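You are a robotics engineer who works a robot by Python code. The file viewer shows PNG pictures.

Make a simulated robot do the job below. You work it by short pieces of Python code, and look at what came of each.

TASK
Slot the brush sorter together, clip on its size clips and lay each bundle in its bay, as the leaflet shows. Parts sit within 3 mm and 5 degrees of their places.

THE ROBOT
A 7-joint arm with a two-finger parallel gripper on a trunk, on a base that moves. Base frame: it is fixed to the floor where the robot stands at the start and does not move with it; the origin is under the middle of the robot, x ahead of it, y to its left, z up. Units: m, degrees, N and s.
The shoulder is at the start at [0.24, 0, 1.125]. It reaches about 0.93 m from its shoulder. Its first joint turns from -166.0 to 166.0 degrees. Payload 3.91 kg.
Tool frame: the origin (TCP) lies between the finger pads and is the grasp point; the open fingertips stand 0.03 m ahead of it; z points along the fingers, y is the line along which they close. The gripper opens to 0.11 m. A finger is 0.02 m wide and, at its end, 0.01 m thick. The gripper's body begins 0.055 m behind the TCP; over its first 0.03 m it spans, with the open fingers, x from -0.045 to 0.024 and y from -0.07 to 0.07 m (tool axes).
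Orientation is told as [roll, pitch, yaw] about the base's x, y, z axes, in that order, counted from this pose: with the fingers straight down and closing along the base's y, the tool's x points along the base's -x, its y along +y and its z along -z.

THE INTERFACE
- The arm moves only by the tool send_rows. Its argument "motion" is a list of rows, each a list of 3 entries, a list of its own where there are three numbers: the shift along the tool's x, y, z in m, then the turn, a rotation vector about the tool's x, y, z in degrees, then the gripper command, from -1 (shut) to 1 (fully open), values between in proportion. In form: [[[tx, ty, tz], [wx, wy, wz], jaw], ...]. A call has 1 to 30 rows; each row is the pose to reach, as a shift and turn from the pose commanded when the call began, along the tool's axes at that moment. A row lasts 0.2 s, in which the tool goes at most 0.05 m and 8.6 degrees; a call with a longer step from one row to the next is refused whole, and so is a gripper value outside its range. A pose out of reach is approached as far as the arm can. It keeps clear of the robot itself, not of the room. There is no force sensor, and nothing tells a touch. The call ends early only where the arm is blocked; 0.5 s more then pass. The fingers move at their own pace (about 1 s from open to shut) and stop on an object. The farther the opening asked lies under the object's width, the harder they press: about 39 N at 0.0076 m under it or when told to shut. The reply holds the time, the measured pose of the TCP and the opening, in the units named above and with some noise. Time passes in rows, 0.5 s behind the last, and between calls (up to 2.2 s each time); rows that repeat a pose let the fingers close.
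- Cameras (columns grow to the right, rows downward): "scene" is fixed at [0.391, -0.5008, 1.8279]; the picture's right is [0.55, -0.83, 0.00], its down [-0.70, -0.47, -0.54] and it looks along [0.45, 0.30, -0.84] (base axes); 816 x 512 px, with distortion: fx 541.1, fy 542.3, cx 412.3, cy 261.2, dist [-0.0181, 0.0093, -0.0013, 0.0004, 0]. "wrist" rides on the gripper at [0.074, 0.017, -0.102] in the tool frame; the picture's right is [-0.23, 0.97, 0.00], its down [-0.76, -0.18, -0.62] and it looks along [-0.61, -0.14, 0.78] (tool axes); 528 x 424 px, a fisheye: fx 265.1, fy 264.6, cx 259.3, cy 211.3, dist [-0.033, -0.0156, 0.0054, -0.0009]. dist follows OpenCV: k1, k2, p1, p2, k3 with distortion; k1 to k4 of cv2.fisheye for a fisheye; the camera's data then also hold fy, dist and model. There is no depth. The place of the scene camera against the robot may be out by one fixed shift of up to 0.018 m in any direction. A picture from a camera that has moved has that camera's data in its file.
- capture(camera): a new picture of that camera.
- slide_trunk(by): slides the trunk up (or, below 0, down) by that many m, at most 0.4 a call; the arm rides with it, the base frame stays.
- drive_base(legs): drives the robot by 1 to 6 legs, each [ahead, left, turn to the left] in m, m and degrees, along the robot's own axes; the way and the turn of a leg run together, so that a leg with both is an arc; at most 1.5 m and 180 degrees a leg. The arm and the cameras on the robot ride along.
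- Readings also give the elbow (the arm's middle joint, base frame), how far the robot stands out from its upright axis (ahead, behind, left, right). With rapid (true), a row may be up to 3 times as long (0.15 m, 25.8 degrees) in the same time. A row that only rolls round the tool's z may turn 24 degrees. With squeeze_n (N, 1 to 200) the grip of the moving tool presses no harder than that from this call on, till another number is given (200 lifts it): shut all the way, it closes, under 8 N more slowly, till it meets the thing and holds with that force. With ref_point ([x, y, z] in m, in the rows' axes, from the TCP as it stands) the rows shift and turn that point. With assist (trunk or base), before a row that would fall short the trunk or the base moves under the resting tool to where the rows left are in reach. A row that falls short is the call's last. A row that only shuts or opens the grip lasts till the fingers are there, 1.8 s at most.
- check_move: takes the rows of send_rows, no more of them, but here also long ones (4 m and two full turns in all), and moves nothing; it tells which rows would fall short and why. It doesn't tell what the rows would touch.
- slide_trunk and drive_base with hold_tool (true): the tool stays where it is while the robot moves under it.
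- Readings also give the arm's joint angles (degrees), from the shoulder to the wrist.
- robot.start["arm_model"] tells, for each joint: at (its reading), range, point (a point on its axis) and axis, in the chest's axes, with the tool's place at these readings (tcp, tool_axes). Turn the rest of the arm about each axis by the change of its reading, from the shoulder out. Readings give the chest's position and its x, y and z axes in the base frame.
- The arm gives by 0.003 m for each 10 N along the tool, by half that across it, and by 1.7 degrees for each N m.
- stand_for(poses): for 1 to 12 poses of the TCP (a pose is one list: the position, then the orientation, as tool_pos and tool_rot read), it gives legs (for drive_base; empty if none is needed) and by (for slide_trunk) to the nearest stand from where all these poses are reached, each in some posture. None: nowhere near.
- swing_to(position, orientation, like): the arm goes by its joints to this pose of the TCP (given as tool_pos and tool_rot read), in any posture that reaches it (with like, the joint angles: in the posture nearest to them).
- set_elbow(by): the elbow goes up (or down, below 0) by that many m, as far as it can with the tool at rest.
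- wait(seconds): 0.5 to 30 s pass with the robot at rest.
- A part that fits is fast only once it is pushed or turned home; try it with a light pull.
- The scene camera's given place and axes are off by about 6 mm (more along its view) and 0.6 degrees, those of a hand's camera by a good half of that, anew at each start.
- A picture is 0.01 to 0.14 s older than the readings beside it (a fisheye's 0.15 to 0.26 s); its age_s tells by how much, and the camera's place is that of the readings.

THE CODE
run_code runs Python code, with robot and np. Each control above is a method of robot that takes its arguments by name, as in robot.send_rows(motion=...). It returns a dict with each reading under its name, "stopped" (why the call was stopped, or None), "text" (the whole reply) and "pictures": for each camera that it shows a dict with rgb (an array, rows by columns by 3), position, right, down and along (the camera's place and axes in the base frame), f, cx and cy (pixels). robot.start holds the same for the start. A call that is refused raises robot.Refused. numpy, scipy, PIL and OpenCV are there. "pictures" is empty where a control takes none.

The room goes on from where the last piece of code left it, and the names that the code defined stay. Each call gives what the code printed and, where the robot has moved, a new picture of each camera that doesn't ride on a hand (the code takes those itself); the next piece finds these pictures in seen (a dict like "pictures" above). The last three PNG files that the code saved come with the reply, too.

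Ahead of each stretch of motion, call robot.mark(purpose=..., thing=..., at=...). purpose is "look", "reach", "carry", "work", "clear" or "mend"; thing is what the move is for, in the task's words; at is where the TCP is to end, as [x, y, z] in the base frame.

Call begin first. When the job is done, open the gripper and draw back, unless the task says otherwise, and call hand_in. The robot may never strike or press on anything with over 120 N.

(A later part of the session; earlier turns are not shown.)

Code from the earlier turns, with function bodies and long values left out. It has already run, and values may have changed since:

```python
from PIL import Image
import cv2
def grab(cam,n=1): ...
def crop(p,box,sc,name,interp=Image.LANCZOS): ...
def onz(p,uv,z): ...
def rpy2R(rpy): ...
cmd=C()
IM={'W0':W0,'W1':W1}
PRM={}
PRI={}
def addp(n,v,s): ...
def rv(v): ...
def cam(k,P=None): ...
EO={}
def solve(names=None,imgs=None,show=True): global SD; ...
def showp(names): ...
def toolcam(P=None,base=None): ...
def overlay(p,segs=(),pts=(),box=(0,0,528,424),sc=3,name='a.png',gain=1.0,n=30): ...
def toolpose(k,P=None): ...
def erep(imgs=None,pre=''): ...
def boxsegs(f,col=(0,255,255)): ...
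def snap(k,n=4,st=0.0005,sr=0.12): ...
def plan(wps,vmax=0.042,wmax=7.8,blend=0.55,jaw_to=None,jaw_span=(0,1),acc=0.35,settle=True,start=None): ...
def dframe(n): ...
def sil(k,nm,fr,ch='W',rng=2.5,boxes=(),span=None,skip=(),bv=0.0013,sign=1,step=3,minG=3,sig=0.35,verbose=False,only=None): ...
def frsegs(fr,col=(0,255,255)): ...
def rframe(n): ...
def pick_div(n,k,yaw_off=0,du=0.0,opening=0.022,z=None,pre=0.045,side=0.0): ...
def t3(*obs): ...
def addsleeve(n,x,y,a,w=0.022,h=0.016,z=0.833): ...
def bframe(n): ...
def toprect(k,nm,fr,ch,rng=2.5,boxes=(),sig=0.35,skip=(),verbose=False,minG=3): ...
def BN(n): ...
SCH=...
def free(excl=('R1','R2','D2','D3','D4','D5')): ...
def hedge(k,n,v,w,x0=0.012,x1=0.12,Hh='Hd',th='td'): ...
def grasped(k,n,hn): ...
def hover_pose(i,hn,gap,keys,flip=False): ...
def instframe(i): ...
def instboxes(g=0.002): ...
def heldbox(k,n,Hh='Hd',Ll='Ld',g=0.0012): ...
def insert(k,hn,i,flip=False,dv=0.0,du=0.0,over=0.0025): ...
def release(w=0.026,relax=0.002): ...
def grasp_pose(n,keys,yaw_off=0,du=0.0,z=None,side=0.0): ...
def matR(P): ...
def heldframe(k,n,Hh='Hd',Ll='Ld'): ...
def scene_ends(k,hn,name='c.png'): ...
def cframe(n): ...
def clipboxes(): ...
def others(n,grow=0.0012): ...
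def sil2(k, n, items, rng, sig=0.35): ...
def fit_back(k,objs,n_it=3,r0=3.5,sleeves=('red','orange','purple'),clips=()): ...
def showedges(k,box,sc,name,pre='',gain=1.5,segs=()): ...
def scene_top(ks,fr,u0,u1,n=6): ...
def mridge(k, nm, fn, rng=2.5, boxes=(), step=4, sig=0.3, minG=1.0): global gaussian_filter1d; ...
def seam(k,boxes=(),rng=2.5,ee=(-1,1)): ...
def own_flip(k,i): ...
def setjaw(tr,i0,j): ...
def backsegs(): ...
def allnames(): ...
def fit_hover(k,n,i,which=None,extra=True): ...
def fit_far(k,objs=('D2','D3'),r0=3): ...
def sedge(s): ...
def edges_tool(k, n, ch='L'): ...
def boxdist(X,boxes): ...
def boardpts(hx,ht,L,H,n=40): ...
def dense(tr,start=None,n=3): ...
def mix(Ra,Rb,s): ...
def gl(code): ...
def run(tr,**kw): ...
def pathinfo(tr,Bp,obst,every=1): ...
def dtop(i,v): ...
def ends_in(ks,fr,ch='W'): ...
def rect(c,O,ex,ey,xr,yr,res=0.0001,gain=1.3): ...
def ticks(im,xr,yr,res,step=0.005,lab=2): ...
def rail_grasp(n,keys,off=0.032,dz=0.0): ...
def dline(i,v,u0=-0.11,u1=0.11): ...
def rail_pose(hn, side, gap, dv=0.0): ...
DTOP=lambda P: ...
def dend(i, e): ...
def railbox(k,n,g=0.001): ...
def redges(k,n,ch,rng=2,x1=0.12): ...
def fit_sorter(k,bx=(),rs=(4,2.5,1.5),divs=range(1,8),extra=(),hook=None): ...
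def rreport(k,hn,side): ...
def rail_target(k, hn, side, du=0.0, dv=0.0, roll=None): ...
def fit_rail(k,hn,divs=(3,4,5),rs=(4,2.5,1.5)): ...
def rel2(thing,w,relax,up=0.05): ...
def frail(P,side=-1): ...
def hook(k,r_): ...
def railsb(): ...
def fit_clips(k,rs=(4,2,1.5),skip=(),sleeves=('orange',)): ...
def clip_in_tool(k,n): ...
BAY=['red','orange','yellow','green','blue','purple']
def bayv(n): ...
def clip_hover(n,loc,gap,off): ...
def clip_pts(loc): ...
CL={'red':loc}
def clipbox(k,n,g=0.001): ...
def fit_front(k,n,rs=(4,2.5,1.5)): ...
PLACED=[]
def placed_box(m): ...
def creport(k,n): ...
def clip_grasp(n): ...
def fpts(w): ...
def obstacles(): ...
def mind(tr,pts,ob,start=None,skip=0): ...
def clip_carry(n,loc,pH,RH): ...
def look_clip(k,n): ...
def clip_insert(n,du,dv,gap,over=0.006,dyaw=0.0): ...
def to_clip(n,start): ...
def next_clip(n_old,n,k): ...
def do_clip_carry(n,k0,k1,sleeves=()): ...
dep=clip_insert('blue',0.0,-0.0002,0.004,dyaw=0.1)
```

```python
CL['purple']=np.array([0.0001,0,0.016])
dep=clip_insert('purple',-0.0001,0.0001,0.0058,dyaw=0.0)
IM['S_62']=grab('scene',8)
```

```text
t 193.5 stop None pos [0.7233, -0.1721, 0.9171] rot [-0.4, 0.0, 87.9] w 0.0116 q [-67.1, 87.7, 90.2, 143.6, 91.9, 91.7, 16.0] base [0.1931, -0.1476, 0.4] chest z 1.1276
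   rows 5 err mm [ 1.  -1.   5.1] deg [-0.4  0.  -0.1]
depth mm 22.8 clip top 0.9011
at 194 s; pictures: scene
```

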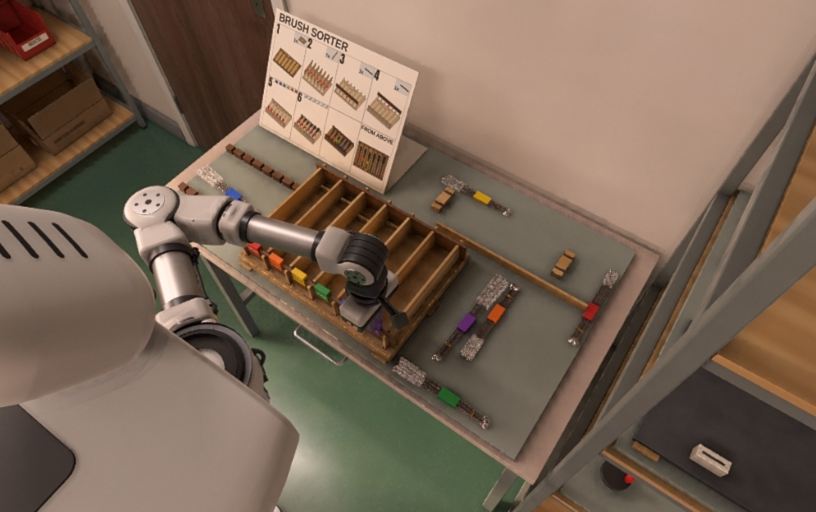

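```python
ims=[]
for kk in('W42','W46','W61'):
    tc=toolcam(base=IM[kk]); R_=tc['Rc']; tc.update(right=R_[:,0],down=R_[:,1],along=R_[:,2]); w=IM[kk]['width']; print(kk,w)
    xr=(-0.04,0.04); yr=(-0.035,0.05)
    im=rect(tc,[0.010,0,0],[0,1,0],[0,0,-1],xr,yr,0.000125,gain=2.2); im=ticks(im,xr,yr,0.000125,0.002,5)
    for s in(-1,1):
        for d in(0,0.01,0.016):
            cx=int(round((s*(w/2+d)-xr[0])/0.000125)); cv2.line(im,(cx,30),(cx,im.shape[0]),(255,255,0),1)
    ims.append(im)
Image.fromarray(np.hstack(ims)).save('a.png')
tc=toolcam(base=IM['W2']); R_=tc['Rc']; tc.update(right=R_[:,0],down=R_[:,1],along=R_[:,2]); w=IM['W2']['width']
ims=[]
for s in(-1,1):
    xr=(-0.03,0.03); yr=(-0.035,0.05)
    im=rect(tc,[0,s*w/2,0],[1,0,0],[0,0,-1],xr,yr,0.000125,gain=2.2); ims.append(ticks(im,xr,yr,0.000125,0.002,5))
Image.fromarray(np.hstack(ims)).save('b.png')
```

```text
W42 0.0223
W46 0.026
W61 0.0116
at 194 s; pictures: a.png, b.png
```

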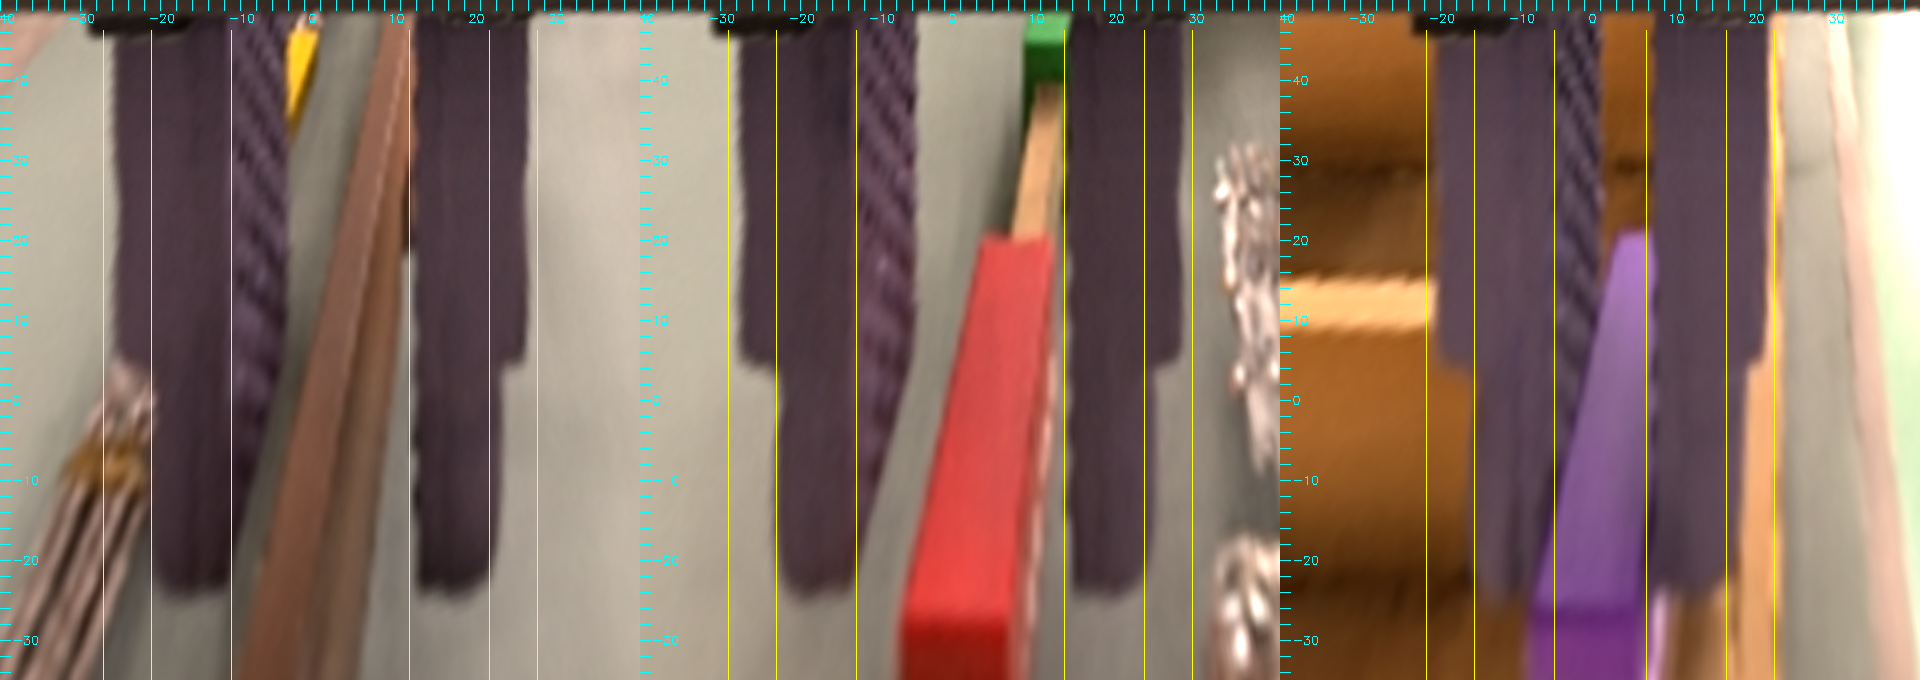

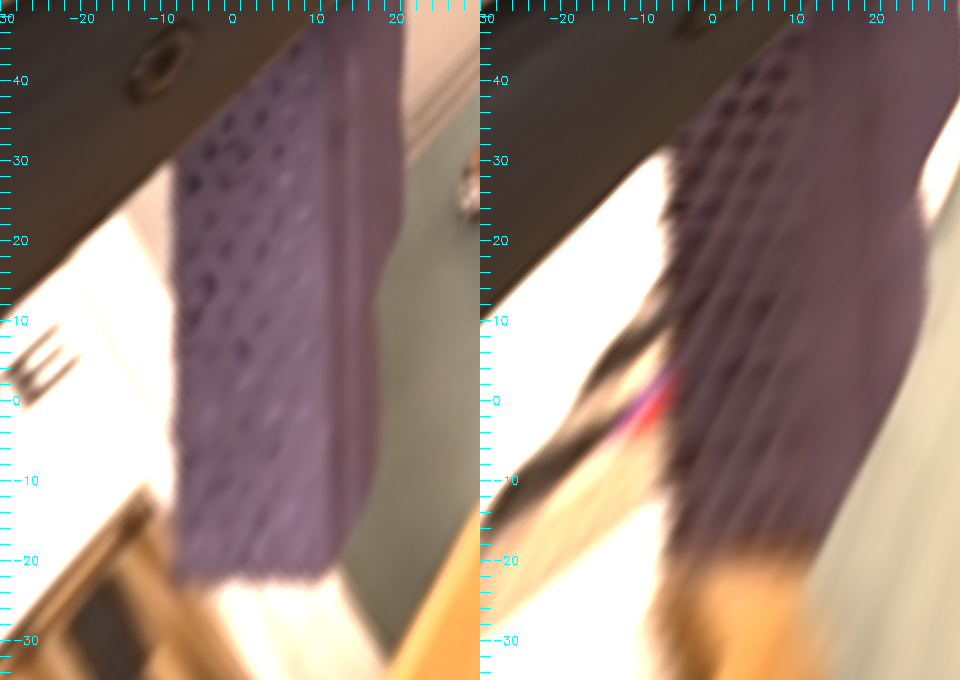

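```python
ims=[]
for kk in('W1','W2','W3','W48'):
    tc=toolcam(base=IM[kk]); R_=tc['Rc']; tc.update(right=R_[:,0],down=R_[:,1],along=R_[:,2]); w=IM[kk]['width']; print(kk,w,tc['position'])
    row=[]
    for s in(-1,1):
        xr=(-0.01,0.022); yr=(-0.034,0.03)
        im=rect(tc,[0.010,s*w/2,0],[0,s,0],[0,0,-1],xr,yr,0.0001,gain=2.0); row.append(ticks(im,xr,yr,0.0001,0.001,5))
    ims.append(np.vstack(row))
Image.fromarray(np.hstack(ims)).save('a.png')
t_,R_=toolpose('W44')
def fsegs(t_,R_,w,zt_,col,x0=0.0):
    return sum([boxsegs(lambda u,v,ww,s=s:t_+R_@[x0+u*0.01,s*(w/2+0.005)+v*0.005,zt_-0.028*ww],col) for s in(1,)],[])
ims=[]
for zt_ in(0.030,0.022):
    overlay(cam('S_44'),fsegs(t_,R_,0.006,zt_,(0,255,255)),box=(358,170,392,204),sc=20,name='b.png',gain=1.5); ims.append(np.array(Image.open('b.png')))
Image.fromarray(np.hstack(ims)).save('b.png')
```

```text
W1 0.11 [ 0.0763  0.0228 -0.1134]
W2 0.1101 [ 0.0763  0.0228 -0.1134]
W3 0.0402 [ 0.0763  0.0228 -0.1134]
W48 0.0117 [ 0.0763  0.0228 -0.1134]
at 194 s; pictures: a.png, b.png
```

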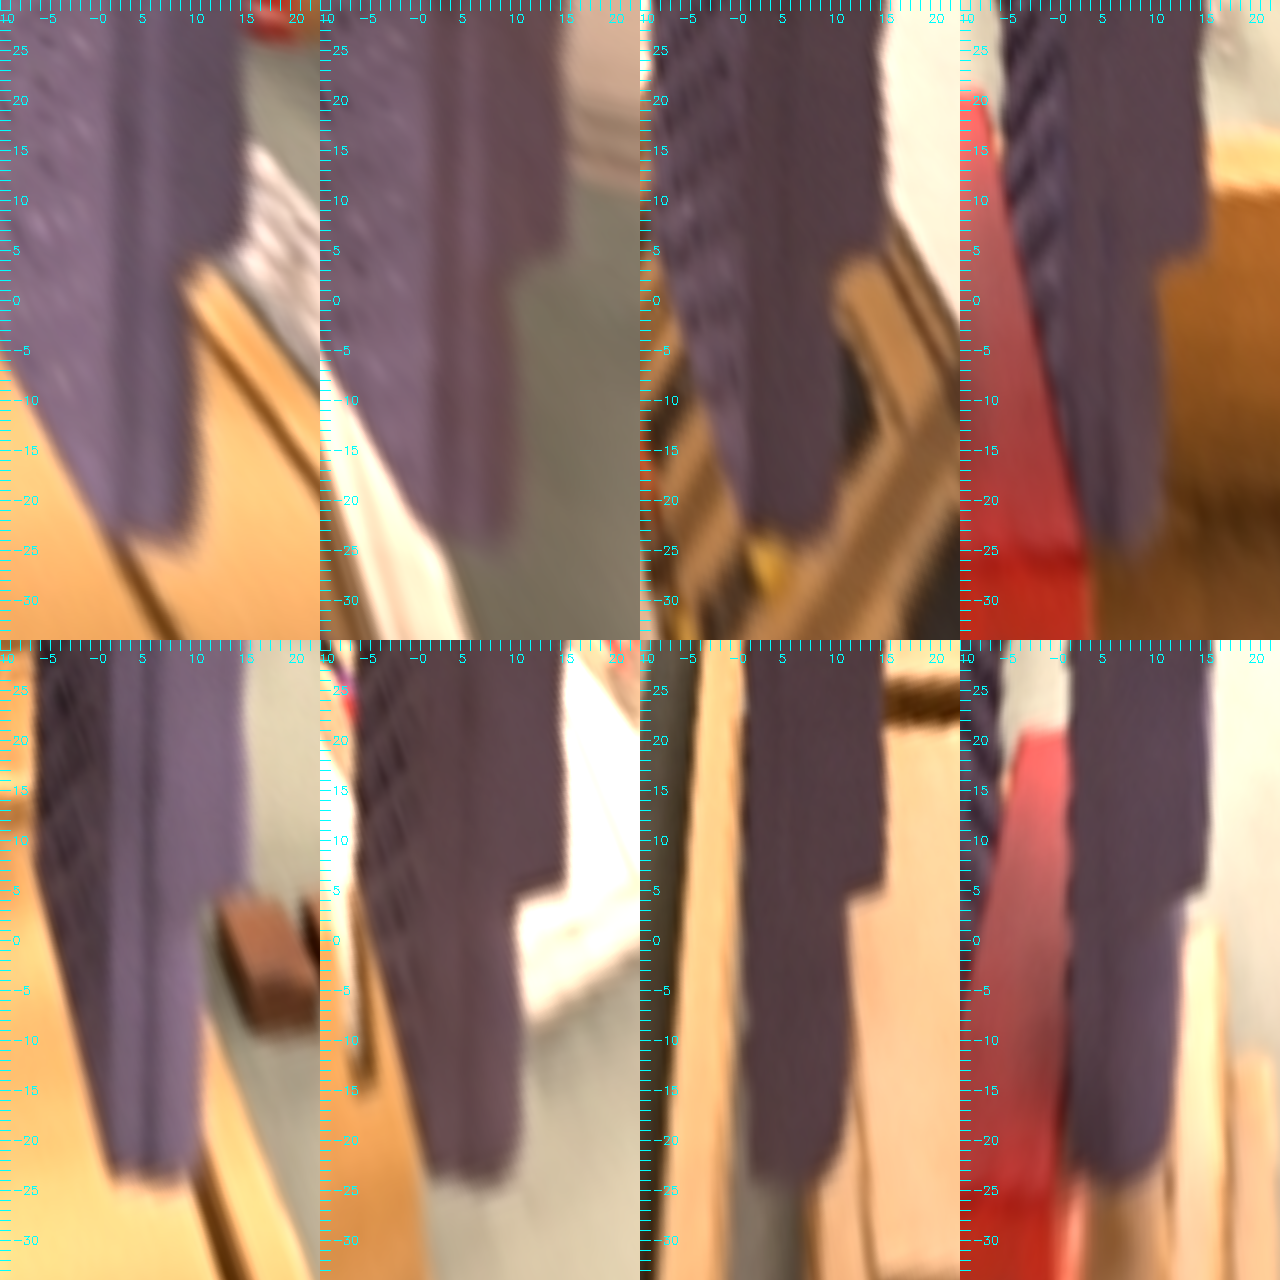

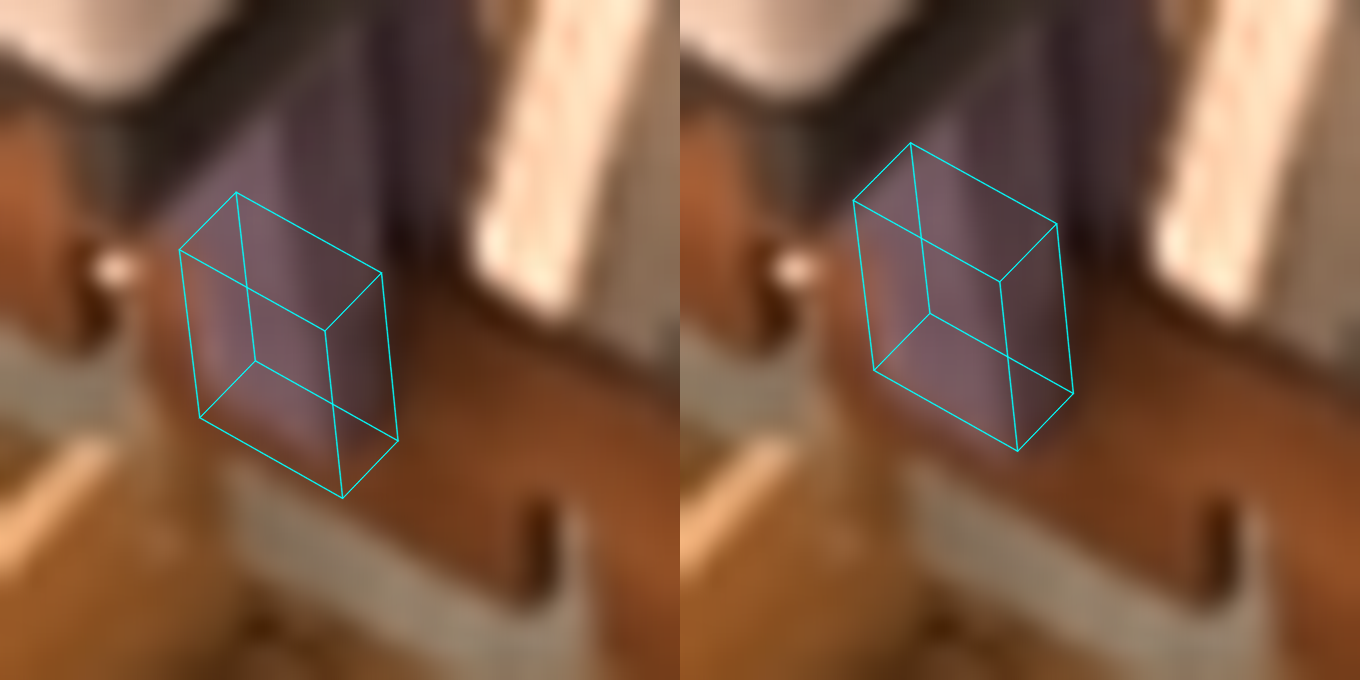

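```python
ZTIP=0.0245
for kk in [e for e in EO if e[1].startswith('purple:')]: EO.pop(kk)
X=onz(cam('S_62'),(466.5,322.5),0.8297)[0]; print(X)
addp('purple_x',X[0],0.005); addp('purple_y',X[1],0.005); addp('purple_a',np.radians(-4),0.1)
X=onz(cam('S_38'),(233,194),0.829)[0]; print('blue',X)
X2=onz(cam('S_38'),(483,197.5),0.828)[0]; print('yellow',X2)
print({n:PRI[n] for n in PRI if n.split('_')[0] in('blue','yellow','red','green','orange','purple')})
ims=[]
for kk,n in(('S_38','blue'),('W2','blue'),('W1','blue'),('W5','blue'),('W52','yellow'),('W44','yellow'),('W56','purple'),('W61','purple')):
    c=cam(kk); cen=X if n=='blue' else bframe(n)(PRM)[0]
    xr=(cen[0]-0.06,cen[0]+0.06); yr=(cen[1]-0.06,cen[1]+0.06)
    im=rect(c,[0,0,0.829],[1,0,0],[0,1,0],xr,yr,0.0003,gain=1.5); ims.append(ticks(im[:400,:400],xr,yr,0.0003,0.01,2))
Image.fromarray(np.vstack([np.hstack(ims[:4]),np.hstack(ims[4:])])).save('a.png')
```

```text
[ 0.8551 -0.3087  0.8297]
blue [0.8425 0.3409 0.829 ]
yellow [ 1.1654 -0.1729  0.828 ]
{'purple_x': (0.8550582460579347, 0.005), 'purple_y': (-0.308699639599194, 0.005), 'purple_a': (-0.06981317007977318, 0.1), 'purple_zt': (0.833, 0.006), 'purple_w': (0.022, 0.004), 'purple_hh': (0.014, 0.004), 'orange_x': (0.909, 0.03), 'orange_y': (-0.349, 0.03), 'orange_a': (3.1119220563058896, 0.1), 'orange_zt': (0.829, 0.006), 'orange_w': (0.022, 0.004), 'orange_hh': (0.012, 0.004), 'red_x': (1.0255, 0.03), 'red_y': (-0.5127, 0.03), 'red_a': (-0.04363323129985824, 0.1), 'red_zt': (0.826, 0.006), 'red_w': (0.022, 0.004), 'red_hh': (0.01, 0.004), 'green_x': (0.7026, 0.03), 'green_y': (-0.3593, 0.03), 'green_a': (1.53588974175501, 0.1), 'green_zt': (0.826, 0.006), 'green_w': (0.022, 0.004), 'green_hh': (0.01, 0.004), 'blue_x': (0.8371, 0.03), 'blue_y': (0.3275, 0.03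), 'blue_a': (1.4311699866353502, 0.1), 'blue_zt': (0.845, 0.006), 'blue_w': (0.022, 0.004), 'blue_hh': (0.014, 0.004), 'yellow_x': (1.1671, 0.03), 'yellow_y': (-0.1703, 0.03), 'yellow_a': (1.53588974175501, 0.1), 'yellow_zt': (0.828, 0.006), 'yellow_w': (0.022, 0.004), 'yellow_hh': (0.011, 0.004)}
at 194 s; pictures: a.png
```

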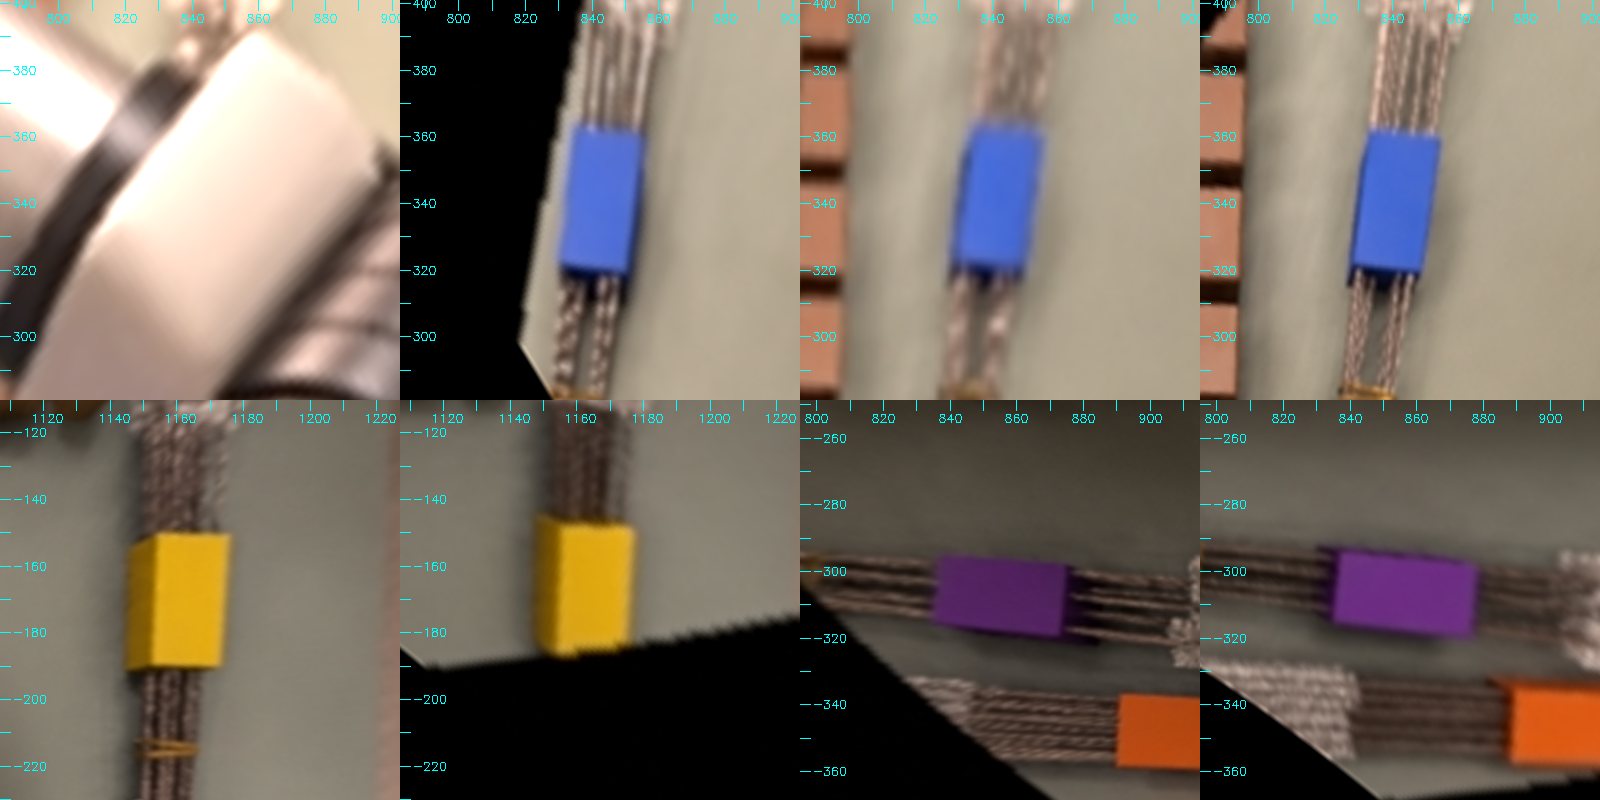

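```python
IM['S_48']=IM['S_54']
addp('blue_x',0.842,0.01); addp('blue_y',0.341,0.01); addp('blue_zt',0.829,0.005); addp('blue_a',np.radians(84),0.1)
addp('yellow_x',1.164,0.01); addp('yellow_y',-0.170,0.01); addp('yellow_zt',0.8275,0.005)
addp('purple_x',0.8545,0.005); addp('purple_y',-0.3075,0.005)
src={'blue':['W1','W2','W5','W6','S_54'],'yellow':['W36','W52','W60','S_62'],'purple':['W46','W47','W56','W58','W61','S_62'],'green':['W33','W34','W14','W15','W17','S_62'],'red':['W54','W58','W19','W20','S_62'],'orange':['W46','W47','W56','W58','S_62']}
for n,ks in src.items():
    for r_ in(3.5,2,1.5):
        for k in ks:
            if k[0]=='S' or k+'_tx' in PRM:
                bx=[b for b in [(np.array([1.0295,-0.311,0.828]),rv([0,0,PRM['c_a']]),np.array([0.192,0.004,0.013]))]]
                toprect(k,n,bframe(n),SCH[n],r_ if k[0]=='W' else min(r_,1.5),boxes=bx,sig=0.5)
        nm=[n+s for s in('_x','_y','_a','_zt','_w')]
        imgs=sorted({e[0] for e in EO if e[1].startswith(n+':')})
        solve(nm,imgs=imgs,show=False)
    showp(nm); erep(ks,n+':')
```

```text
blue_x=841.62(0.24)  blue_y=340.70(0.62)  blue_a=82.58(0.57)  blue_zt=829.75(0.80)  blue_w=21.25(0.22)  
W1/blue:tu-1 n10 -0.04±0.17 | W1/blue:tu+1 n10 0.15±0.10 | W1/blue:tv-1 n6 0.10±0.08 | W1/blue:tv+1 n6 0.80±0.12 | W2/blue:tu-1 n15 0.76±0.18 | W2/blue:tv-1 n3 -0.35±0.00 | W5/blue:tu-1 n20 -0.79±0.17 | W5/blue:tu+1 n21 -0.58±0.10 | W5/blue:tv-1 n12 -0.63±0.20 | W5/blue:tv+1 n11 0.09±0.13 | W6/blue:tu-1 n20 0.22±0.18 | W6/blue:tu+1 n21 0.36±0.11 | W6/blue:tv-1 n12 -0.22±0.11 | W6/blue:tv+1 n11 0.64±0.14 | S_54/blue:tu-1 n8 0.34±0.15 | S_54/blue:tu+1 n8 0.22±0.14 | S_54/blue:tv-1 n5 0.05±0.07 | S_54/blue:tv+1 n5 0.40±0.08 | 
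yellow_x=1166.96(0.41)  yellow_y=-169.60(0.26)  yellow_a=87.44(0.68)  yellow_zt=826.59(0.45)  yellow_w=21.60(0.27)  
W36/yellow:tu-1 n23 -0.15±0.20 | W36/yellow:tu+1 n14 -0.00±0.09 | W36/yellow:tv-1 n12 -0.99±0.13 | W52/yellow:tu-1 n26 -0.63±0.20 | W52/yellow:tu+1 n27 -0.70±0.08 | W52/yellow:tv-1 n9 0.33±0.14 | W52/yellow:tv+1 n9 0.16±0.06 | W60/yellow:tu-1 n20 1.37±0.13 | W60/yellow:tu+1 n22 1.30±0.09 | W60/yellow:tv-1 n9 -0.13±0.15 | W60/yellow:tv+1 n9 0.71±0.12 | S_62/yellow:tu-1 n10 -0.17±0.07 | S_62/yellow:tu+1 n10 -0.74±0.21 | S_62/yellow:tv-1 n4 -0.10±0.03 | S_62/yellow:tv+1 n4 -0.05±0.03 | 
purple_x=855.42(0.14)  purple_y=-306.98(0.10)  purple_a=-4.94(0.45)  purple_zt=829.67(0.13)  purple_w=21.68(0.17)  
W46/purple:tu-1 n18 0.02±0.09 | W46/purple:tu+1 n18 0.05±0.30 | W46/purple:tv-1 n11 0.96±0.20 | W46/purple:tv+1 n12 -0.71±0.08 | W47/purple:tu-1 n18 0.23±0.08 | W47/purple:tu+1 n18 0.30±0.33 | W47/purple:tv-1 n11 0.52±0.19 | W47/purple:tv+1 n12 -0.96±0.11 | W56/purple:tu-1 n20 0.13±0.42 | W56/purple:tu+1 n19 0.21±0.13 | W56/purple:tv-1 n13 0.62±0.14 | W56/purple:tv+1 n14 -0.99±0.14 | W58/purple:tu-1 n18 0.17±0.25 | W58/purple:tu+1 n16 -0.04±0.33 | W58/purple:tv-1 n9 1.11±0.33 | W58/purple:tv+1 n7 -0.48±0.13 | W61/purple:tu-1 n20 -0.42±0.21 | W61/purple:tu+1 n20 -0.27±0.13 | W61/purple:tv-1 n10 0.02±0.12 | W61/purple:tv+1 n9 0.81±0.10 | S_62/purple:tu-1 n11 0.06±0.09 | S_62/purple:tu+1 n11 -0.17±0.15 | S_62/purple:tv-1 n6 0.07±0.05 | S_62/purple:tv+1 n5 0.24±0.07 | 
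green_x=700.67(0.13)  green_y=-358.99(0.14)  green_a=89.44(0.57)  green_zt=827.29(0.16)  green_w=22.26(0.25)  
W33/green:tu-1 n19 -0.09±0.15 | W33/green:tu+1 n5 -0.01±0.13 | W33/green:tv-1 n8 0.19±0.08 | W33/green:tv+1 n10 -0.04±0.19 | W34/green:tu-1 n20 0.01±0.14 | W34/green:tv+1 n7 -0.04±0.07 | W14/green:tu-1 n9 0.32±0.10 | W14/green:tv-1 n2 -0.03±0.01 | S_62/green:tu-1 n12 0.03±0.14 | S_62/green:tu+1 n13 -0.39±0.18 | S_62/green:tv-1 n6 -0.05±0.05 | S_62/green:tv+1 n6 0.00±0.04 | 
red_x=1023.34(0.08)  red_y=-512.79(0.07)  red_a=-2.11(0.31)  red_zt=825.15(0.28)  red_w=20.98(0.13)  
W54/red:tu-1 n40 0.10±0.22 | W54/red:tu+1 n29 -0.10±0.12 | W54/red:tv-1 n16 0.19±0.09 | W54/red:tv+1 n16 -0.20±0.08 | W58/red:tu+1 n28 0.04±0.25 | W58/red:tv+1 n15 0.09±0.06 | W19/red:tu-1 n25 -0.05±0.06 | W19/red:tu+1 n19 -0.08±0.25 | W19/red:tv-1 n10 0.19±0.04 | W19/red:tv+1 n10 0.08±0.06 | W20/red:tu-1 n38 -0.08±0.08 | W20/red:tu+1 n29 0.06±0.19 | W20/red:tv-1 n15 -0.14±0.08 | W20/red:tv+1 n15 -0.17±0.06 | S_62/red:tu-1 n10 -0.01±0.05 | S_62/red:tu+1 n5 0.02±0.08 | S_62/red:tv-1 n6 0.01±0.11 | S_62/red:tv+1 n5 0.04±0.05 | 
orange_x=909.57(0.05)  orange_y=-348.34(0.04)  orange_a=177.38(0.21)  orange_zt=827.46(0.06)  orange_w=21.70(0.08)  
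W46/orange:tu-1 n26 -0.03±0.18 | W46/orange:tu+1 n27 0.00±0.11 | W46/orange:tv-1 n15 -0.26±0.07 | W46/orange:tv+1 n14 0.10±0.08 | W47/orange:tu-1 n26 -0.21±0.14 | W47/orange:tu+1 n27 -0.17±0.13 | W47/orange:tv-1 n15 -0.16±0.15 | W47/orange:tv+1 n14 0.17±0.06 | W56/orange:tu-1 n29 -0.20±0.20 | W56/orange:tu+1 n30 0.08±0.12 | W56/orange:tv-1 n17 -0.02±0.10 | W56/orange:tv+1 n15 0.18±0.08 | W58/orange:tu-1 n24 0.10±0.16 | W58/orange:tu+1 n25 -0.04±0.07 | W58/orange:tv-1 n11 -0.05±0.12 | W58/orange:tv+1 n11 0.14±0.08 | S_62/orange:tu-1 n10 0.04±0.06 | S_62/orange:tu+1 n10 -0.05±0.09 | S_62/orange:tv-1 n5 -0.10±0.04 | S_62/orange:tv+1 n6 -0.08±0.08 |
at 194 s; pictures: none, as the robot has not moved
```

```python
ims=[]
for n,k in(('purple','W46'),('purple','W56'),('purple','W61'),('purple','S_62'),('orange','W46'),('orange','W58'),('red','W54'),('red','W19')):
    c_,Rr,h_=bframe(n)(PRM); O=c_.copy(); O[2]=(PRM[n+'_zt']+PRM['zt'])/2+0.001; xr=(-0.125,0.155); yr=(-0.045,0.045)
    im=ticks(rect(cam(k),O,Rr[:,0],Rr[:,1],xr,yr,0.0003,gain=1.6),xr,yr,0.0003,0.005,4); cv2.putText(im,n+k,(700,290),0,0.6,(0,255,255),1); ims.append(im)
Image.fromarray(np.vstack([np.hstack(ims[i:i+2]) for i in range(0,8,2)])).save('a.png')
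ims=[]
for n,k in(('green','W14'),('green','S_62'),('yellow','W52'),('yellow','S_62'),('yellow','W44'),('blue','W5'),('blue','W1'),('blue','S_54')):
    c_,Rr,h_=bframe(n)(PRM); O=c_.copy(); O[2]=(PRM[n+'_zt']+PRM['zt'])/2+0.001; xr=(-0.125,0.155); yr=(-0.045,0.045)
    im=ticks(rect(cam(k),O,Rr[:,0],Rr[:,1],xr,yr,0.0003,gain=1.6),xr,yr,0.0003,0.005,4); cv2.putText(im,n+k,(700,290),0,0.6,(0,255,255),1); ims.append(im)
Image.fromarray(np.vstack([np.hstack(ims[i:i+2]) for i in range(0,8,2)])).save('b.png')
```

```text
at 194 s; pictures: a.png, b.png
```

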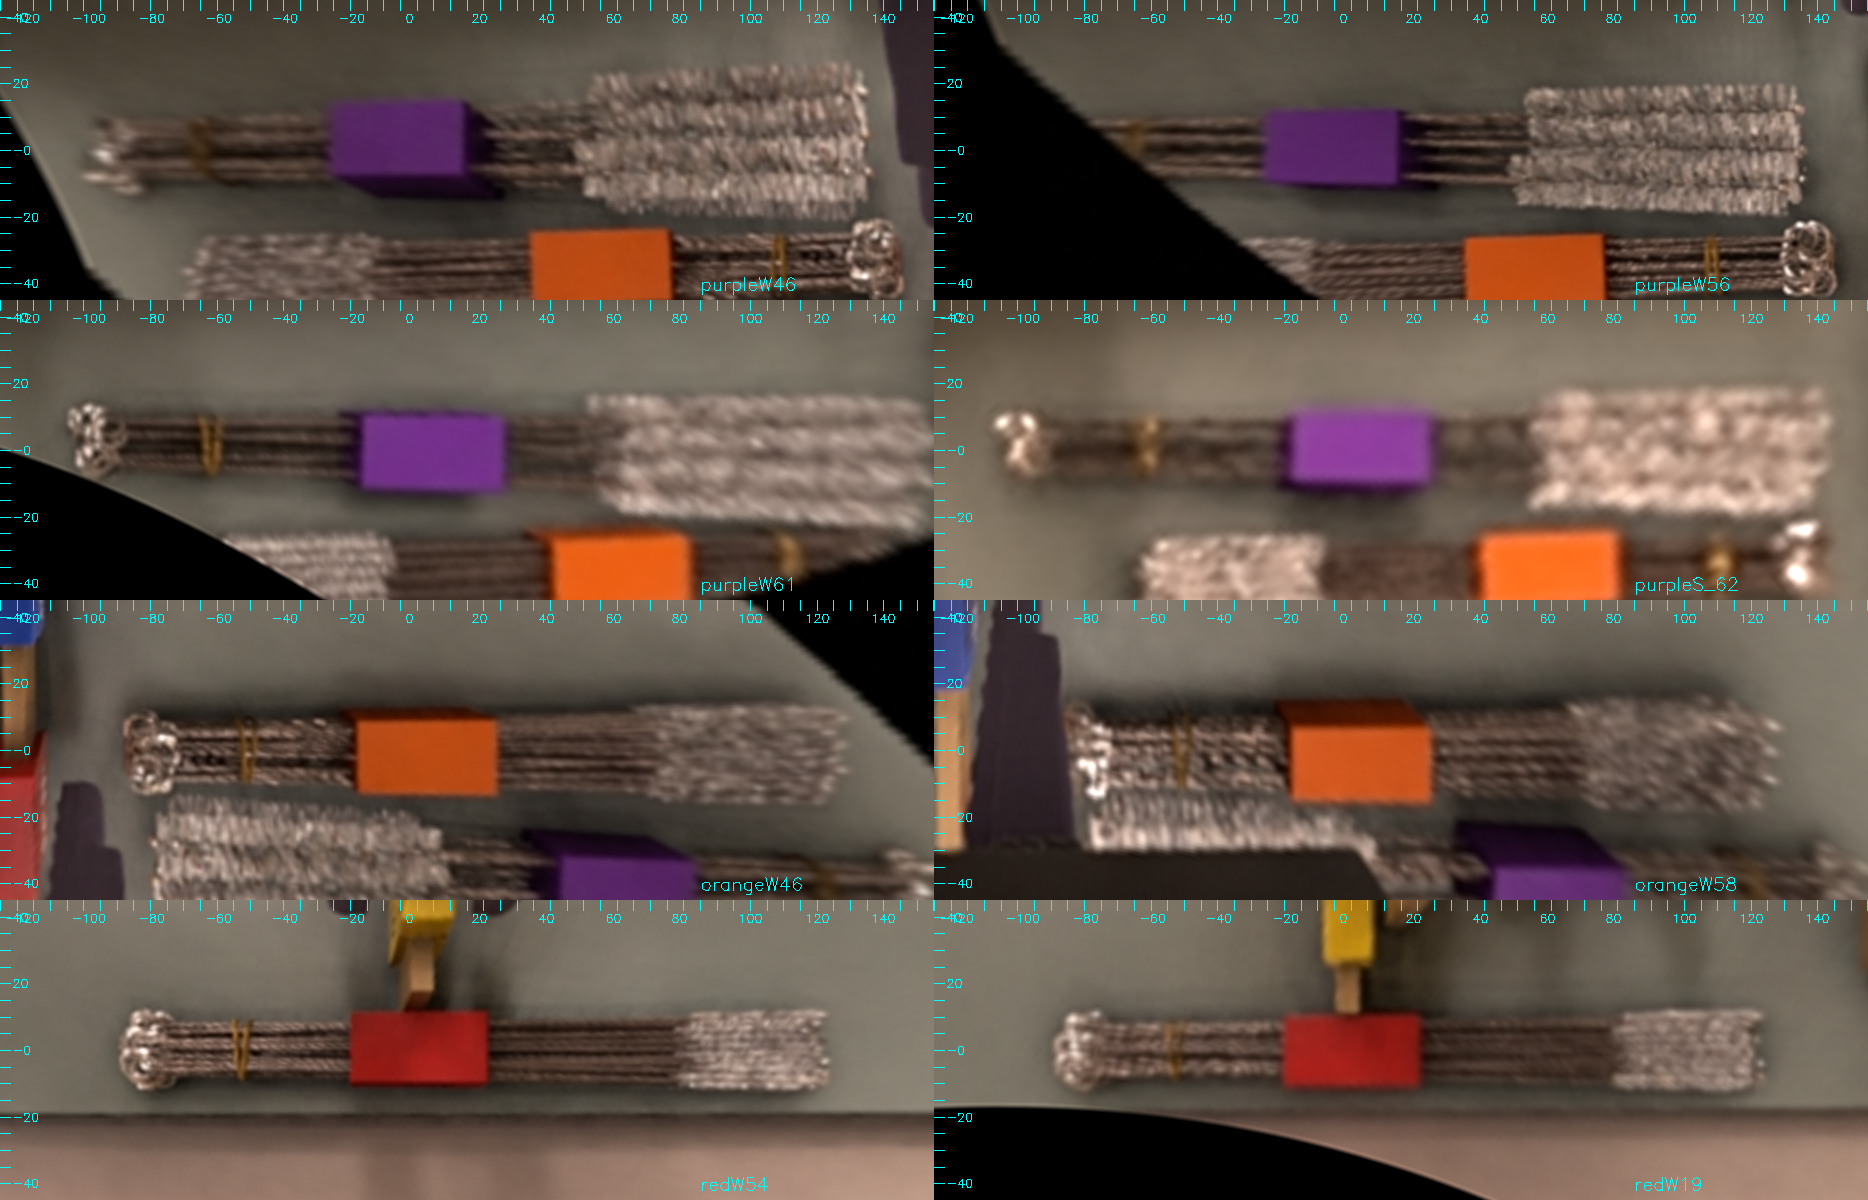

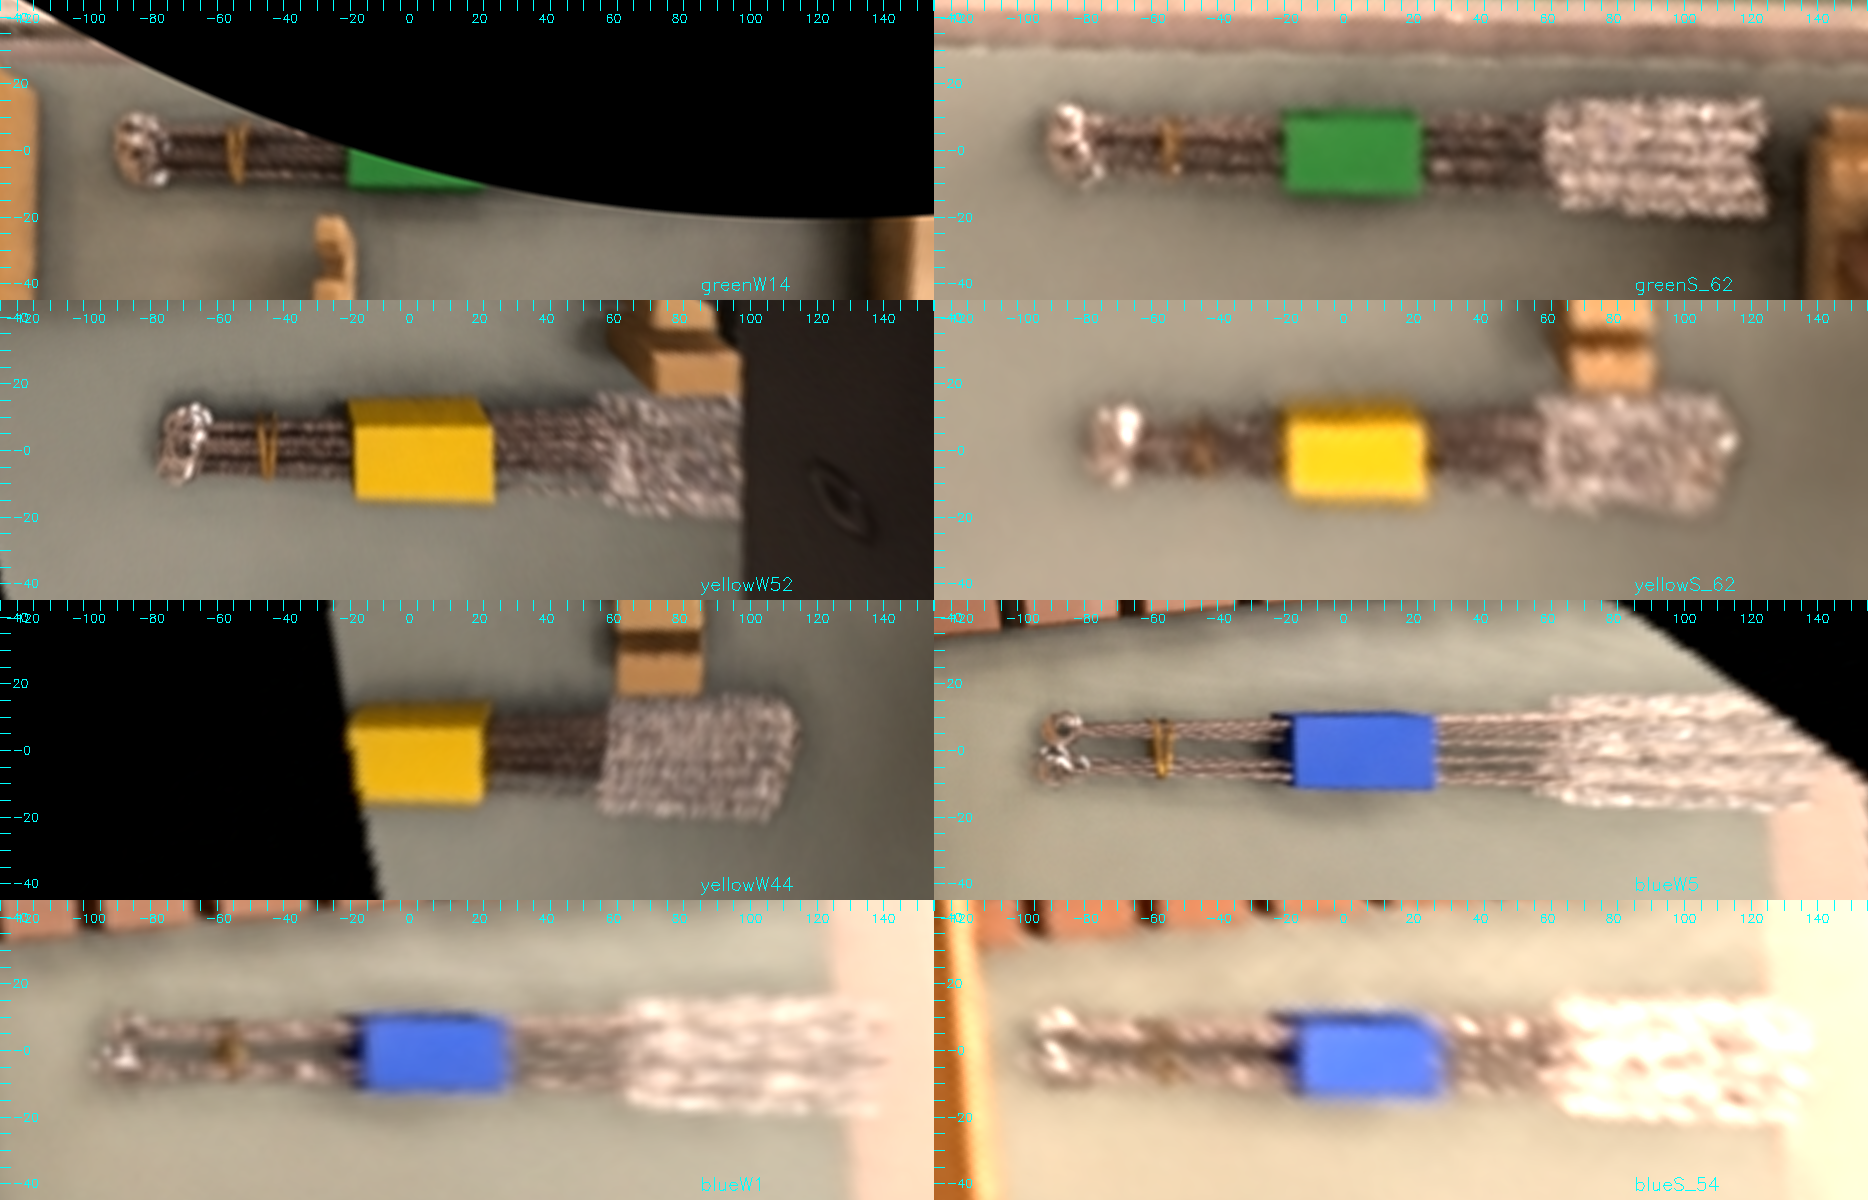

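```python
BU={'red':-0.0278,'orange':-0.0292,'yellow':-0.0372,'green':-0.0253,'blue':-0.0208,'purple':-0.0153}
BEXT={'red':(-0.089,0.122,0.012),'orange':(-0.087,0.121,0.014),'yellow':(-0.079,0.113,0.016),'green':(-0.091,0.124,0.016),'blue':(-0.096,0.130,0.017),'purple':(-0.102,0.1365,0.019)}
BLEFT=list(BAY); LAID=[]
def bbox(n):
    a=PRM[n+'_a']; e=BEXT[n]; R=rv([0,0,a]); c=np.array([PRM[n+'_x'],PRM[n+'_y'],PRM['zt']+0.009])+R@[(e[0]+e[1])/2,0,0]
    return (c,R,np.array([(e[1]-e[0])/2,e[2],0.009]))
STRIP=(np.array([1.0295,-0.311,0.8283]),rv([0,0,PRM['c_a']]),np.array([0.186,0.003,0.0125]))
def fpts(w): return np.array([[x,s*y,z] for x in(-0.01,0.01) for s in(-1,1) for y,z in((w/2,ZTIP),(w/2+0.0105,ZTIP),(w/2+0.0105,0.01),(w/2+0.015,-0.004),(w/2+0.015,-0.02),(w/2,0.0))]+[[x,y,-0.05] for x in(-0.045,0.024) for y in(-0.07,-0.035,0,0.035,0.07)])
def bgrasp(n,flip,along=0.0,side=0.0,off=(0,0,0),dyaw=0.0):
    a=PRM[n+'_a']; R=rv([0,0,a]); p=np.array([PRM[n+'_x'],PRM[n+'_y'],PRM['zt']+0.0016+ZTIP])+R@[along,side,0]
    return p+off,rpy2R([0,0,np.degrees(a)+(180 if flip else 0)+dyaw])
PLACED.append('purple')
rel=rel2('purple size clip',0.032,0.0055)
gp,gR=bgrasp('green',False,along=0.003,off=(-0.0007,0.0006,-0.0008))
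pa=rel[-1][0]
tr=plan([(pa+[0,0,0.03],cmd.R,0.03),(pa+[-0.003,-0.04,0.034],gR),(gp+[0.005,0.05,0.085],gR),(gp+[0,0,0.045],gR),(gp,gR,0.018)],start=rel[-1])
pathinfo(tr,fpts(0.032),obstacles()); m=mind(tr,fpts(0.032),obstacles(),rel[-1]); print(m); assert m>0.003
run(rel)
robot.mark(purpose='reach',thing='green bundle',at=[float(x) for x in gp])
run(tr); snap('W62',4,0.0012,0.2)
overlay(cam('W62'),frsegs(bframe('green')),sc=2.5,name='a.png',gain=1.3)
```

```text
[ 0.722 -0.172  0.926] [ 0.  0. 88.] j -0.42 min d 0.007 15 umax -0.059 xmin 0.651 y -0.199 -0.125 zmin 0.902
[ 0.722 -0.179  0.941] [ 0.  0. 88.] j -0.42 min d 0.014 15 umax -0.059 xmin 0.651 y -0.205 -0.132 zmin 0.916
[ 0.719 -0.207  0.948] [ 0.  0. 89.] j -0.42 min d 0.023 15 umax -0.06 xmin 0.649 y -0.233 -0.161 zmin 0.924
[ 0.714 -0.244  0.942] [ 0.  0. 89.] j -0.42 min d 0.028 7 umax -0.064 xmin 0.644 y -0.269 -0.198 zmin 0.918
[ 0.709 -0.28   0.932] [ 0.  0. 89.] j -0.42 min d 0.051 7 umax -0.068 xmin 0.639 y -0.305 -0.234 zmin 0.908
[ 0.704 -0.314  0.917] [ 0.  0. 89.] j -0.42 min d 0.083 7 umax -0.071 xmin 0.634 y -0.339 -0.268 zmin 0.893
[ 0.701 -0.342  0.896] [ 0.  0. 89.] j -0.42 min d 0.093 7 umax -0.073 xmin 0.631 y -0.366 -0.296 zmin 0.871
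[ 0.7   -0.354  0.876] [ 0.  0. 89.] j -0.42 min d 0.095 7 umax -0.074 xmin 0.63 y -0.379 -0.308 zmin 0.852
[ 0.7   -0.355  0.859] [ 0.  0. 89.] j -0.42 min d 0.092 7 umax -0.074 xmin 0.63 y -0.38 -0.31 zmin 0.835
[ 0.7   -0.355  0.848] [ 0.  0. 89.] j -0.42 min d 0.09 7 umax -0.074 xmin 0.63 y -0.38 -0.31 zmin 0.823
[ 0.7   -0.355  0.842] [ 0.  0. 89.] j -0.42 min d 0.09 7 umax -0.074 xmin 0.63 y -0.38 -0.31 zmin 0.818
[ 0.7   -0.355  0.841] [ 0.  0. 89.] j -0.42 min d 0.09 7 umax -0.074 xmin 0.63 y -0.38 -0.31 zmin 0.817
[ 0.7   -0.355  0.841] [ 0.  0. 89.] j -0.42 min d 0.09 7 umax -0.074 xmin 0.63 y -0.38 -0.31 zmin 0.817
0.007269409030171228
t 194.4 stop None pos [0.7233, -0.1721, 0.9172] rot [0.1, 0.4, 87.8] w 0.0316 q [-67.3, 87.6, 89.9, 143.5, 91.2, 91.7, 16.3] base [0.1931, -0.1476, 0.4] chest z 1.1267
   rows 2 err mm [ 1.  -1.  -0.3] deg [ 0.1  0.4 -0.2]
t 197.1 stop None pos [0.6996, -0.356, 0.8411] rot [0.0, 0.0, 89.3] w 0.0317 q [-29.7, 84.0, 101.7, 133.6, 102.5, 85.7, -13.9] base [0.1931, -0.1476, 0.4] chest z 1.1268
   rows 13 err mm [-0.4 -0.6 -0.1] deg [ 0.    0.   -0.14]
at 197 s; pictures: scene, a.png
```

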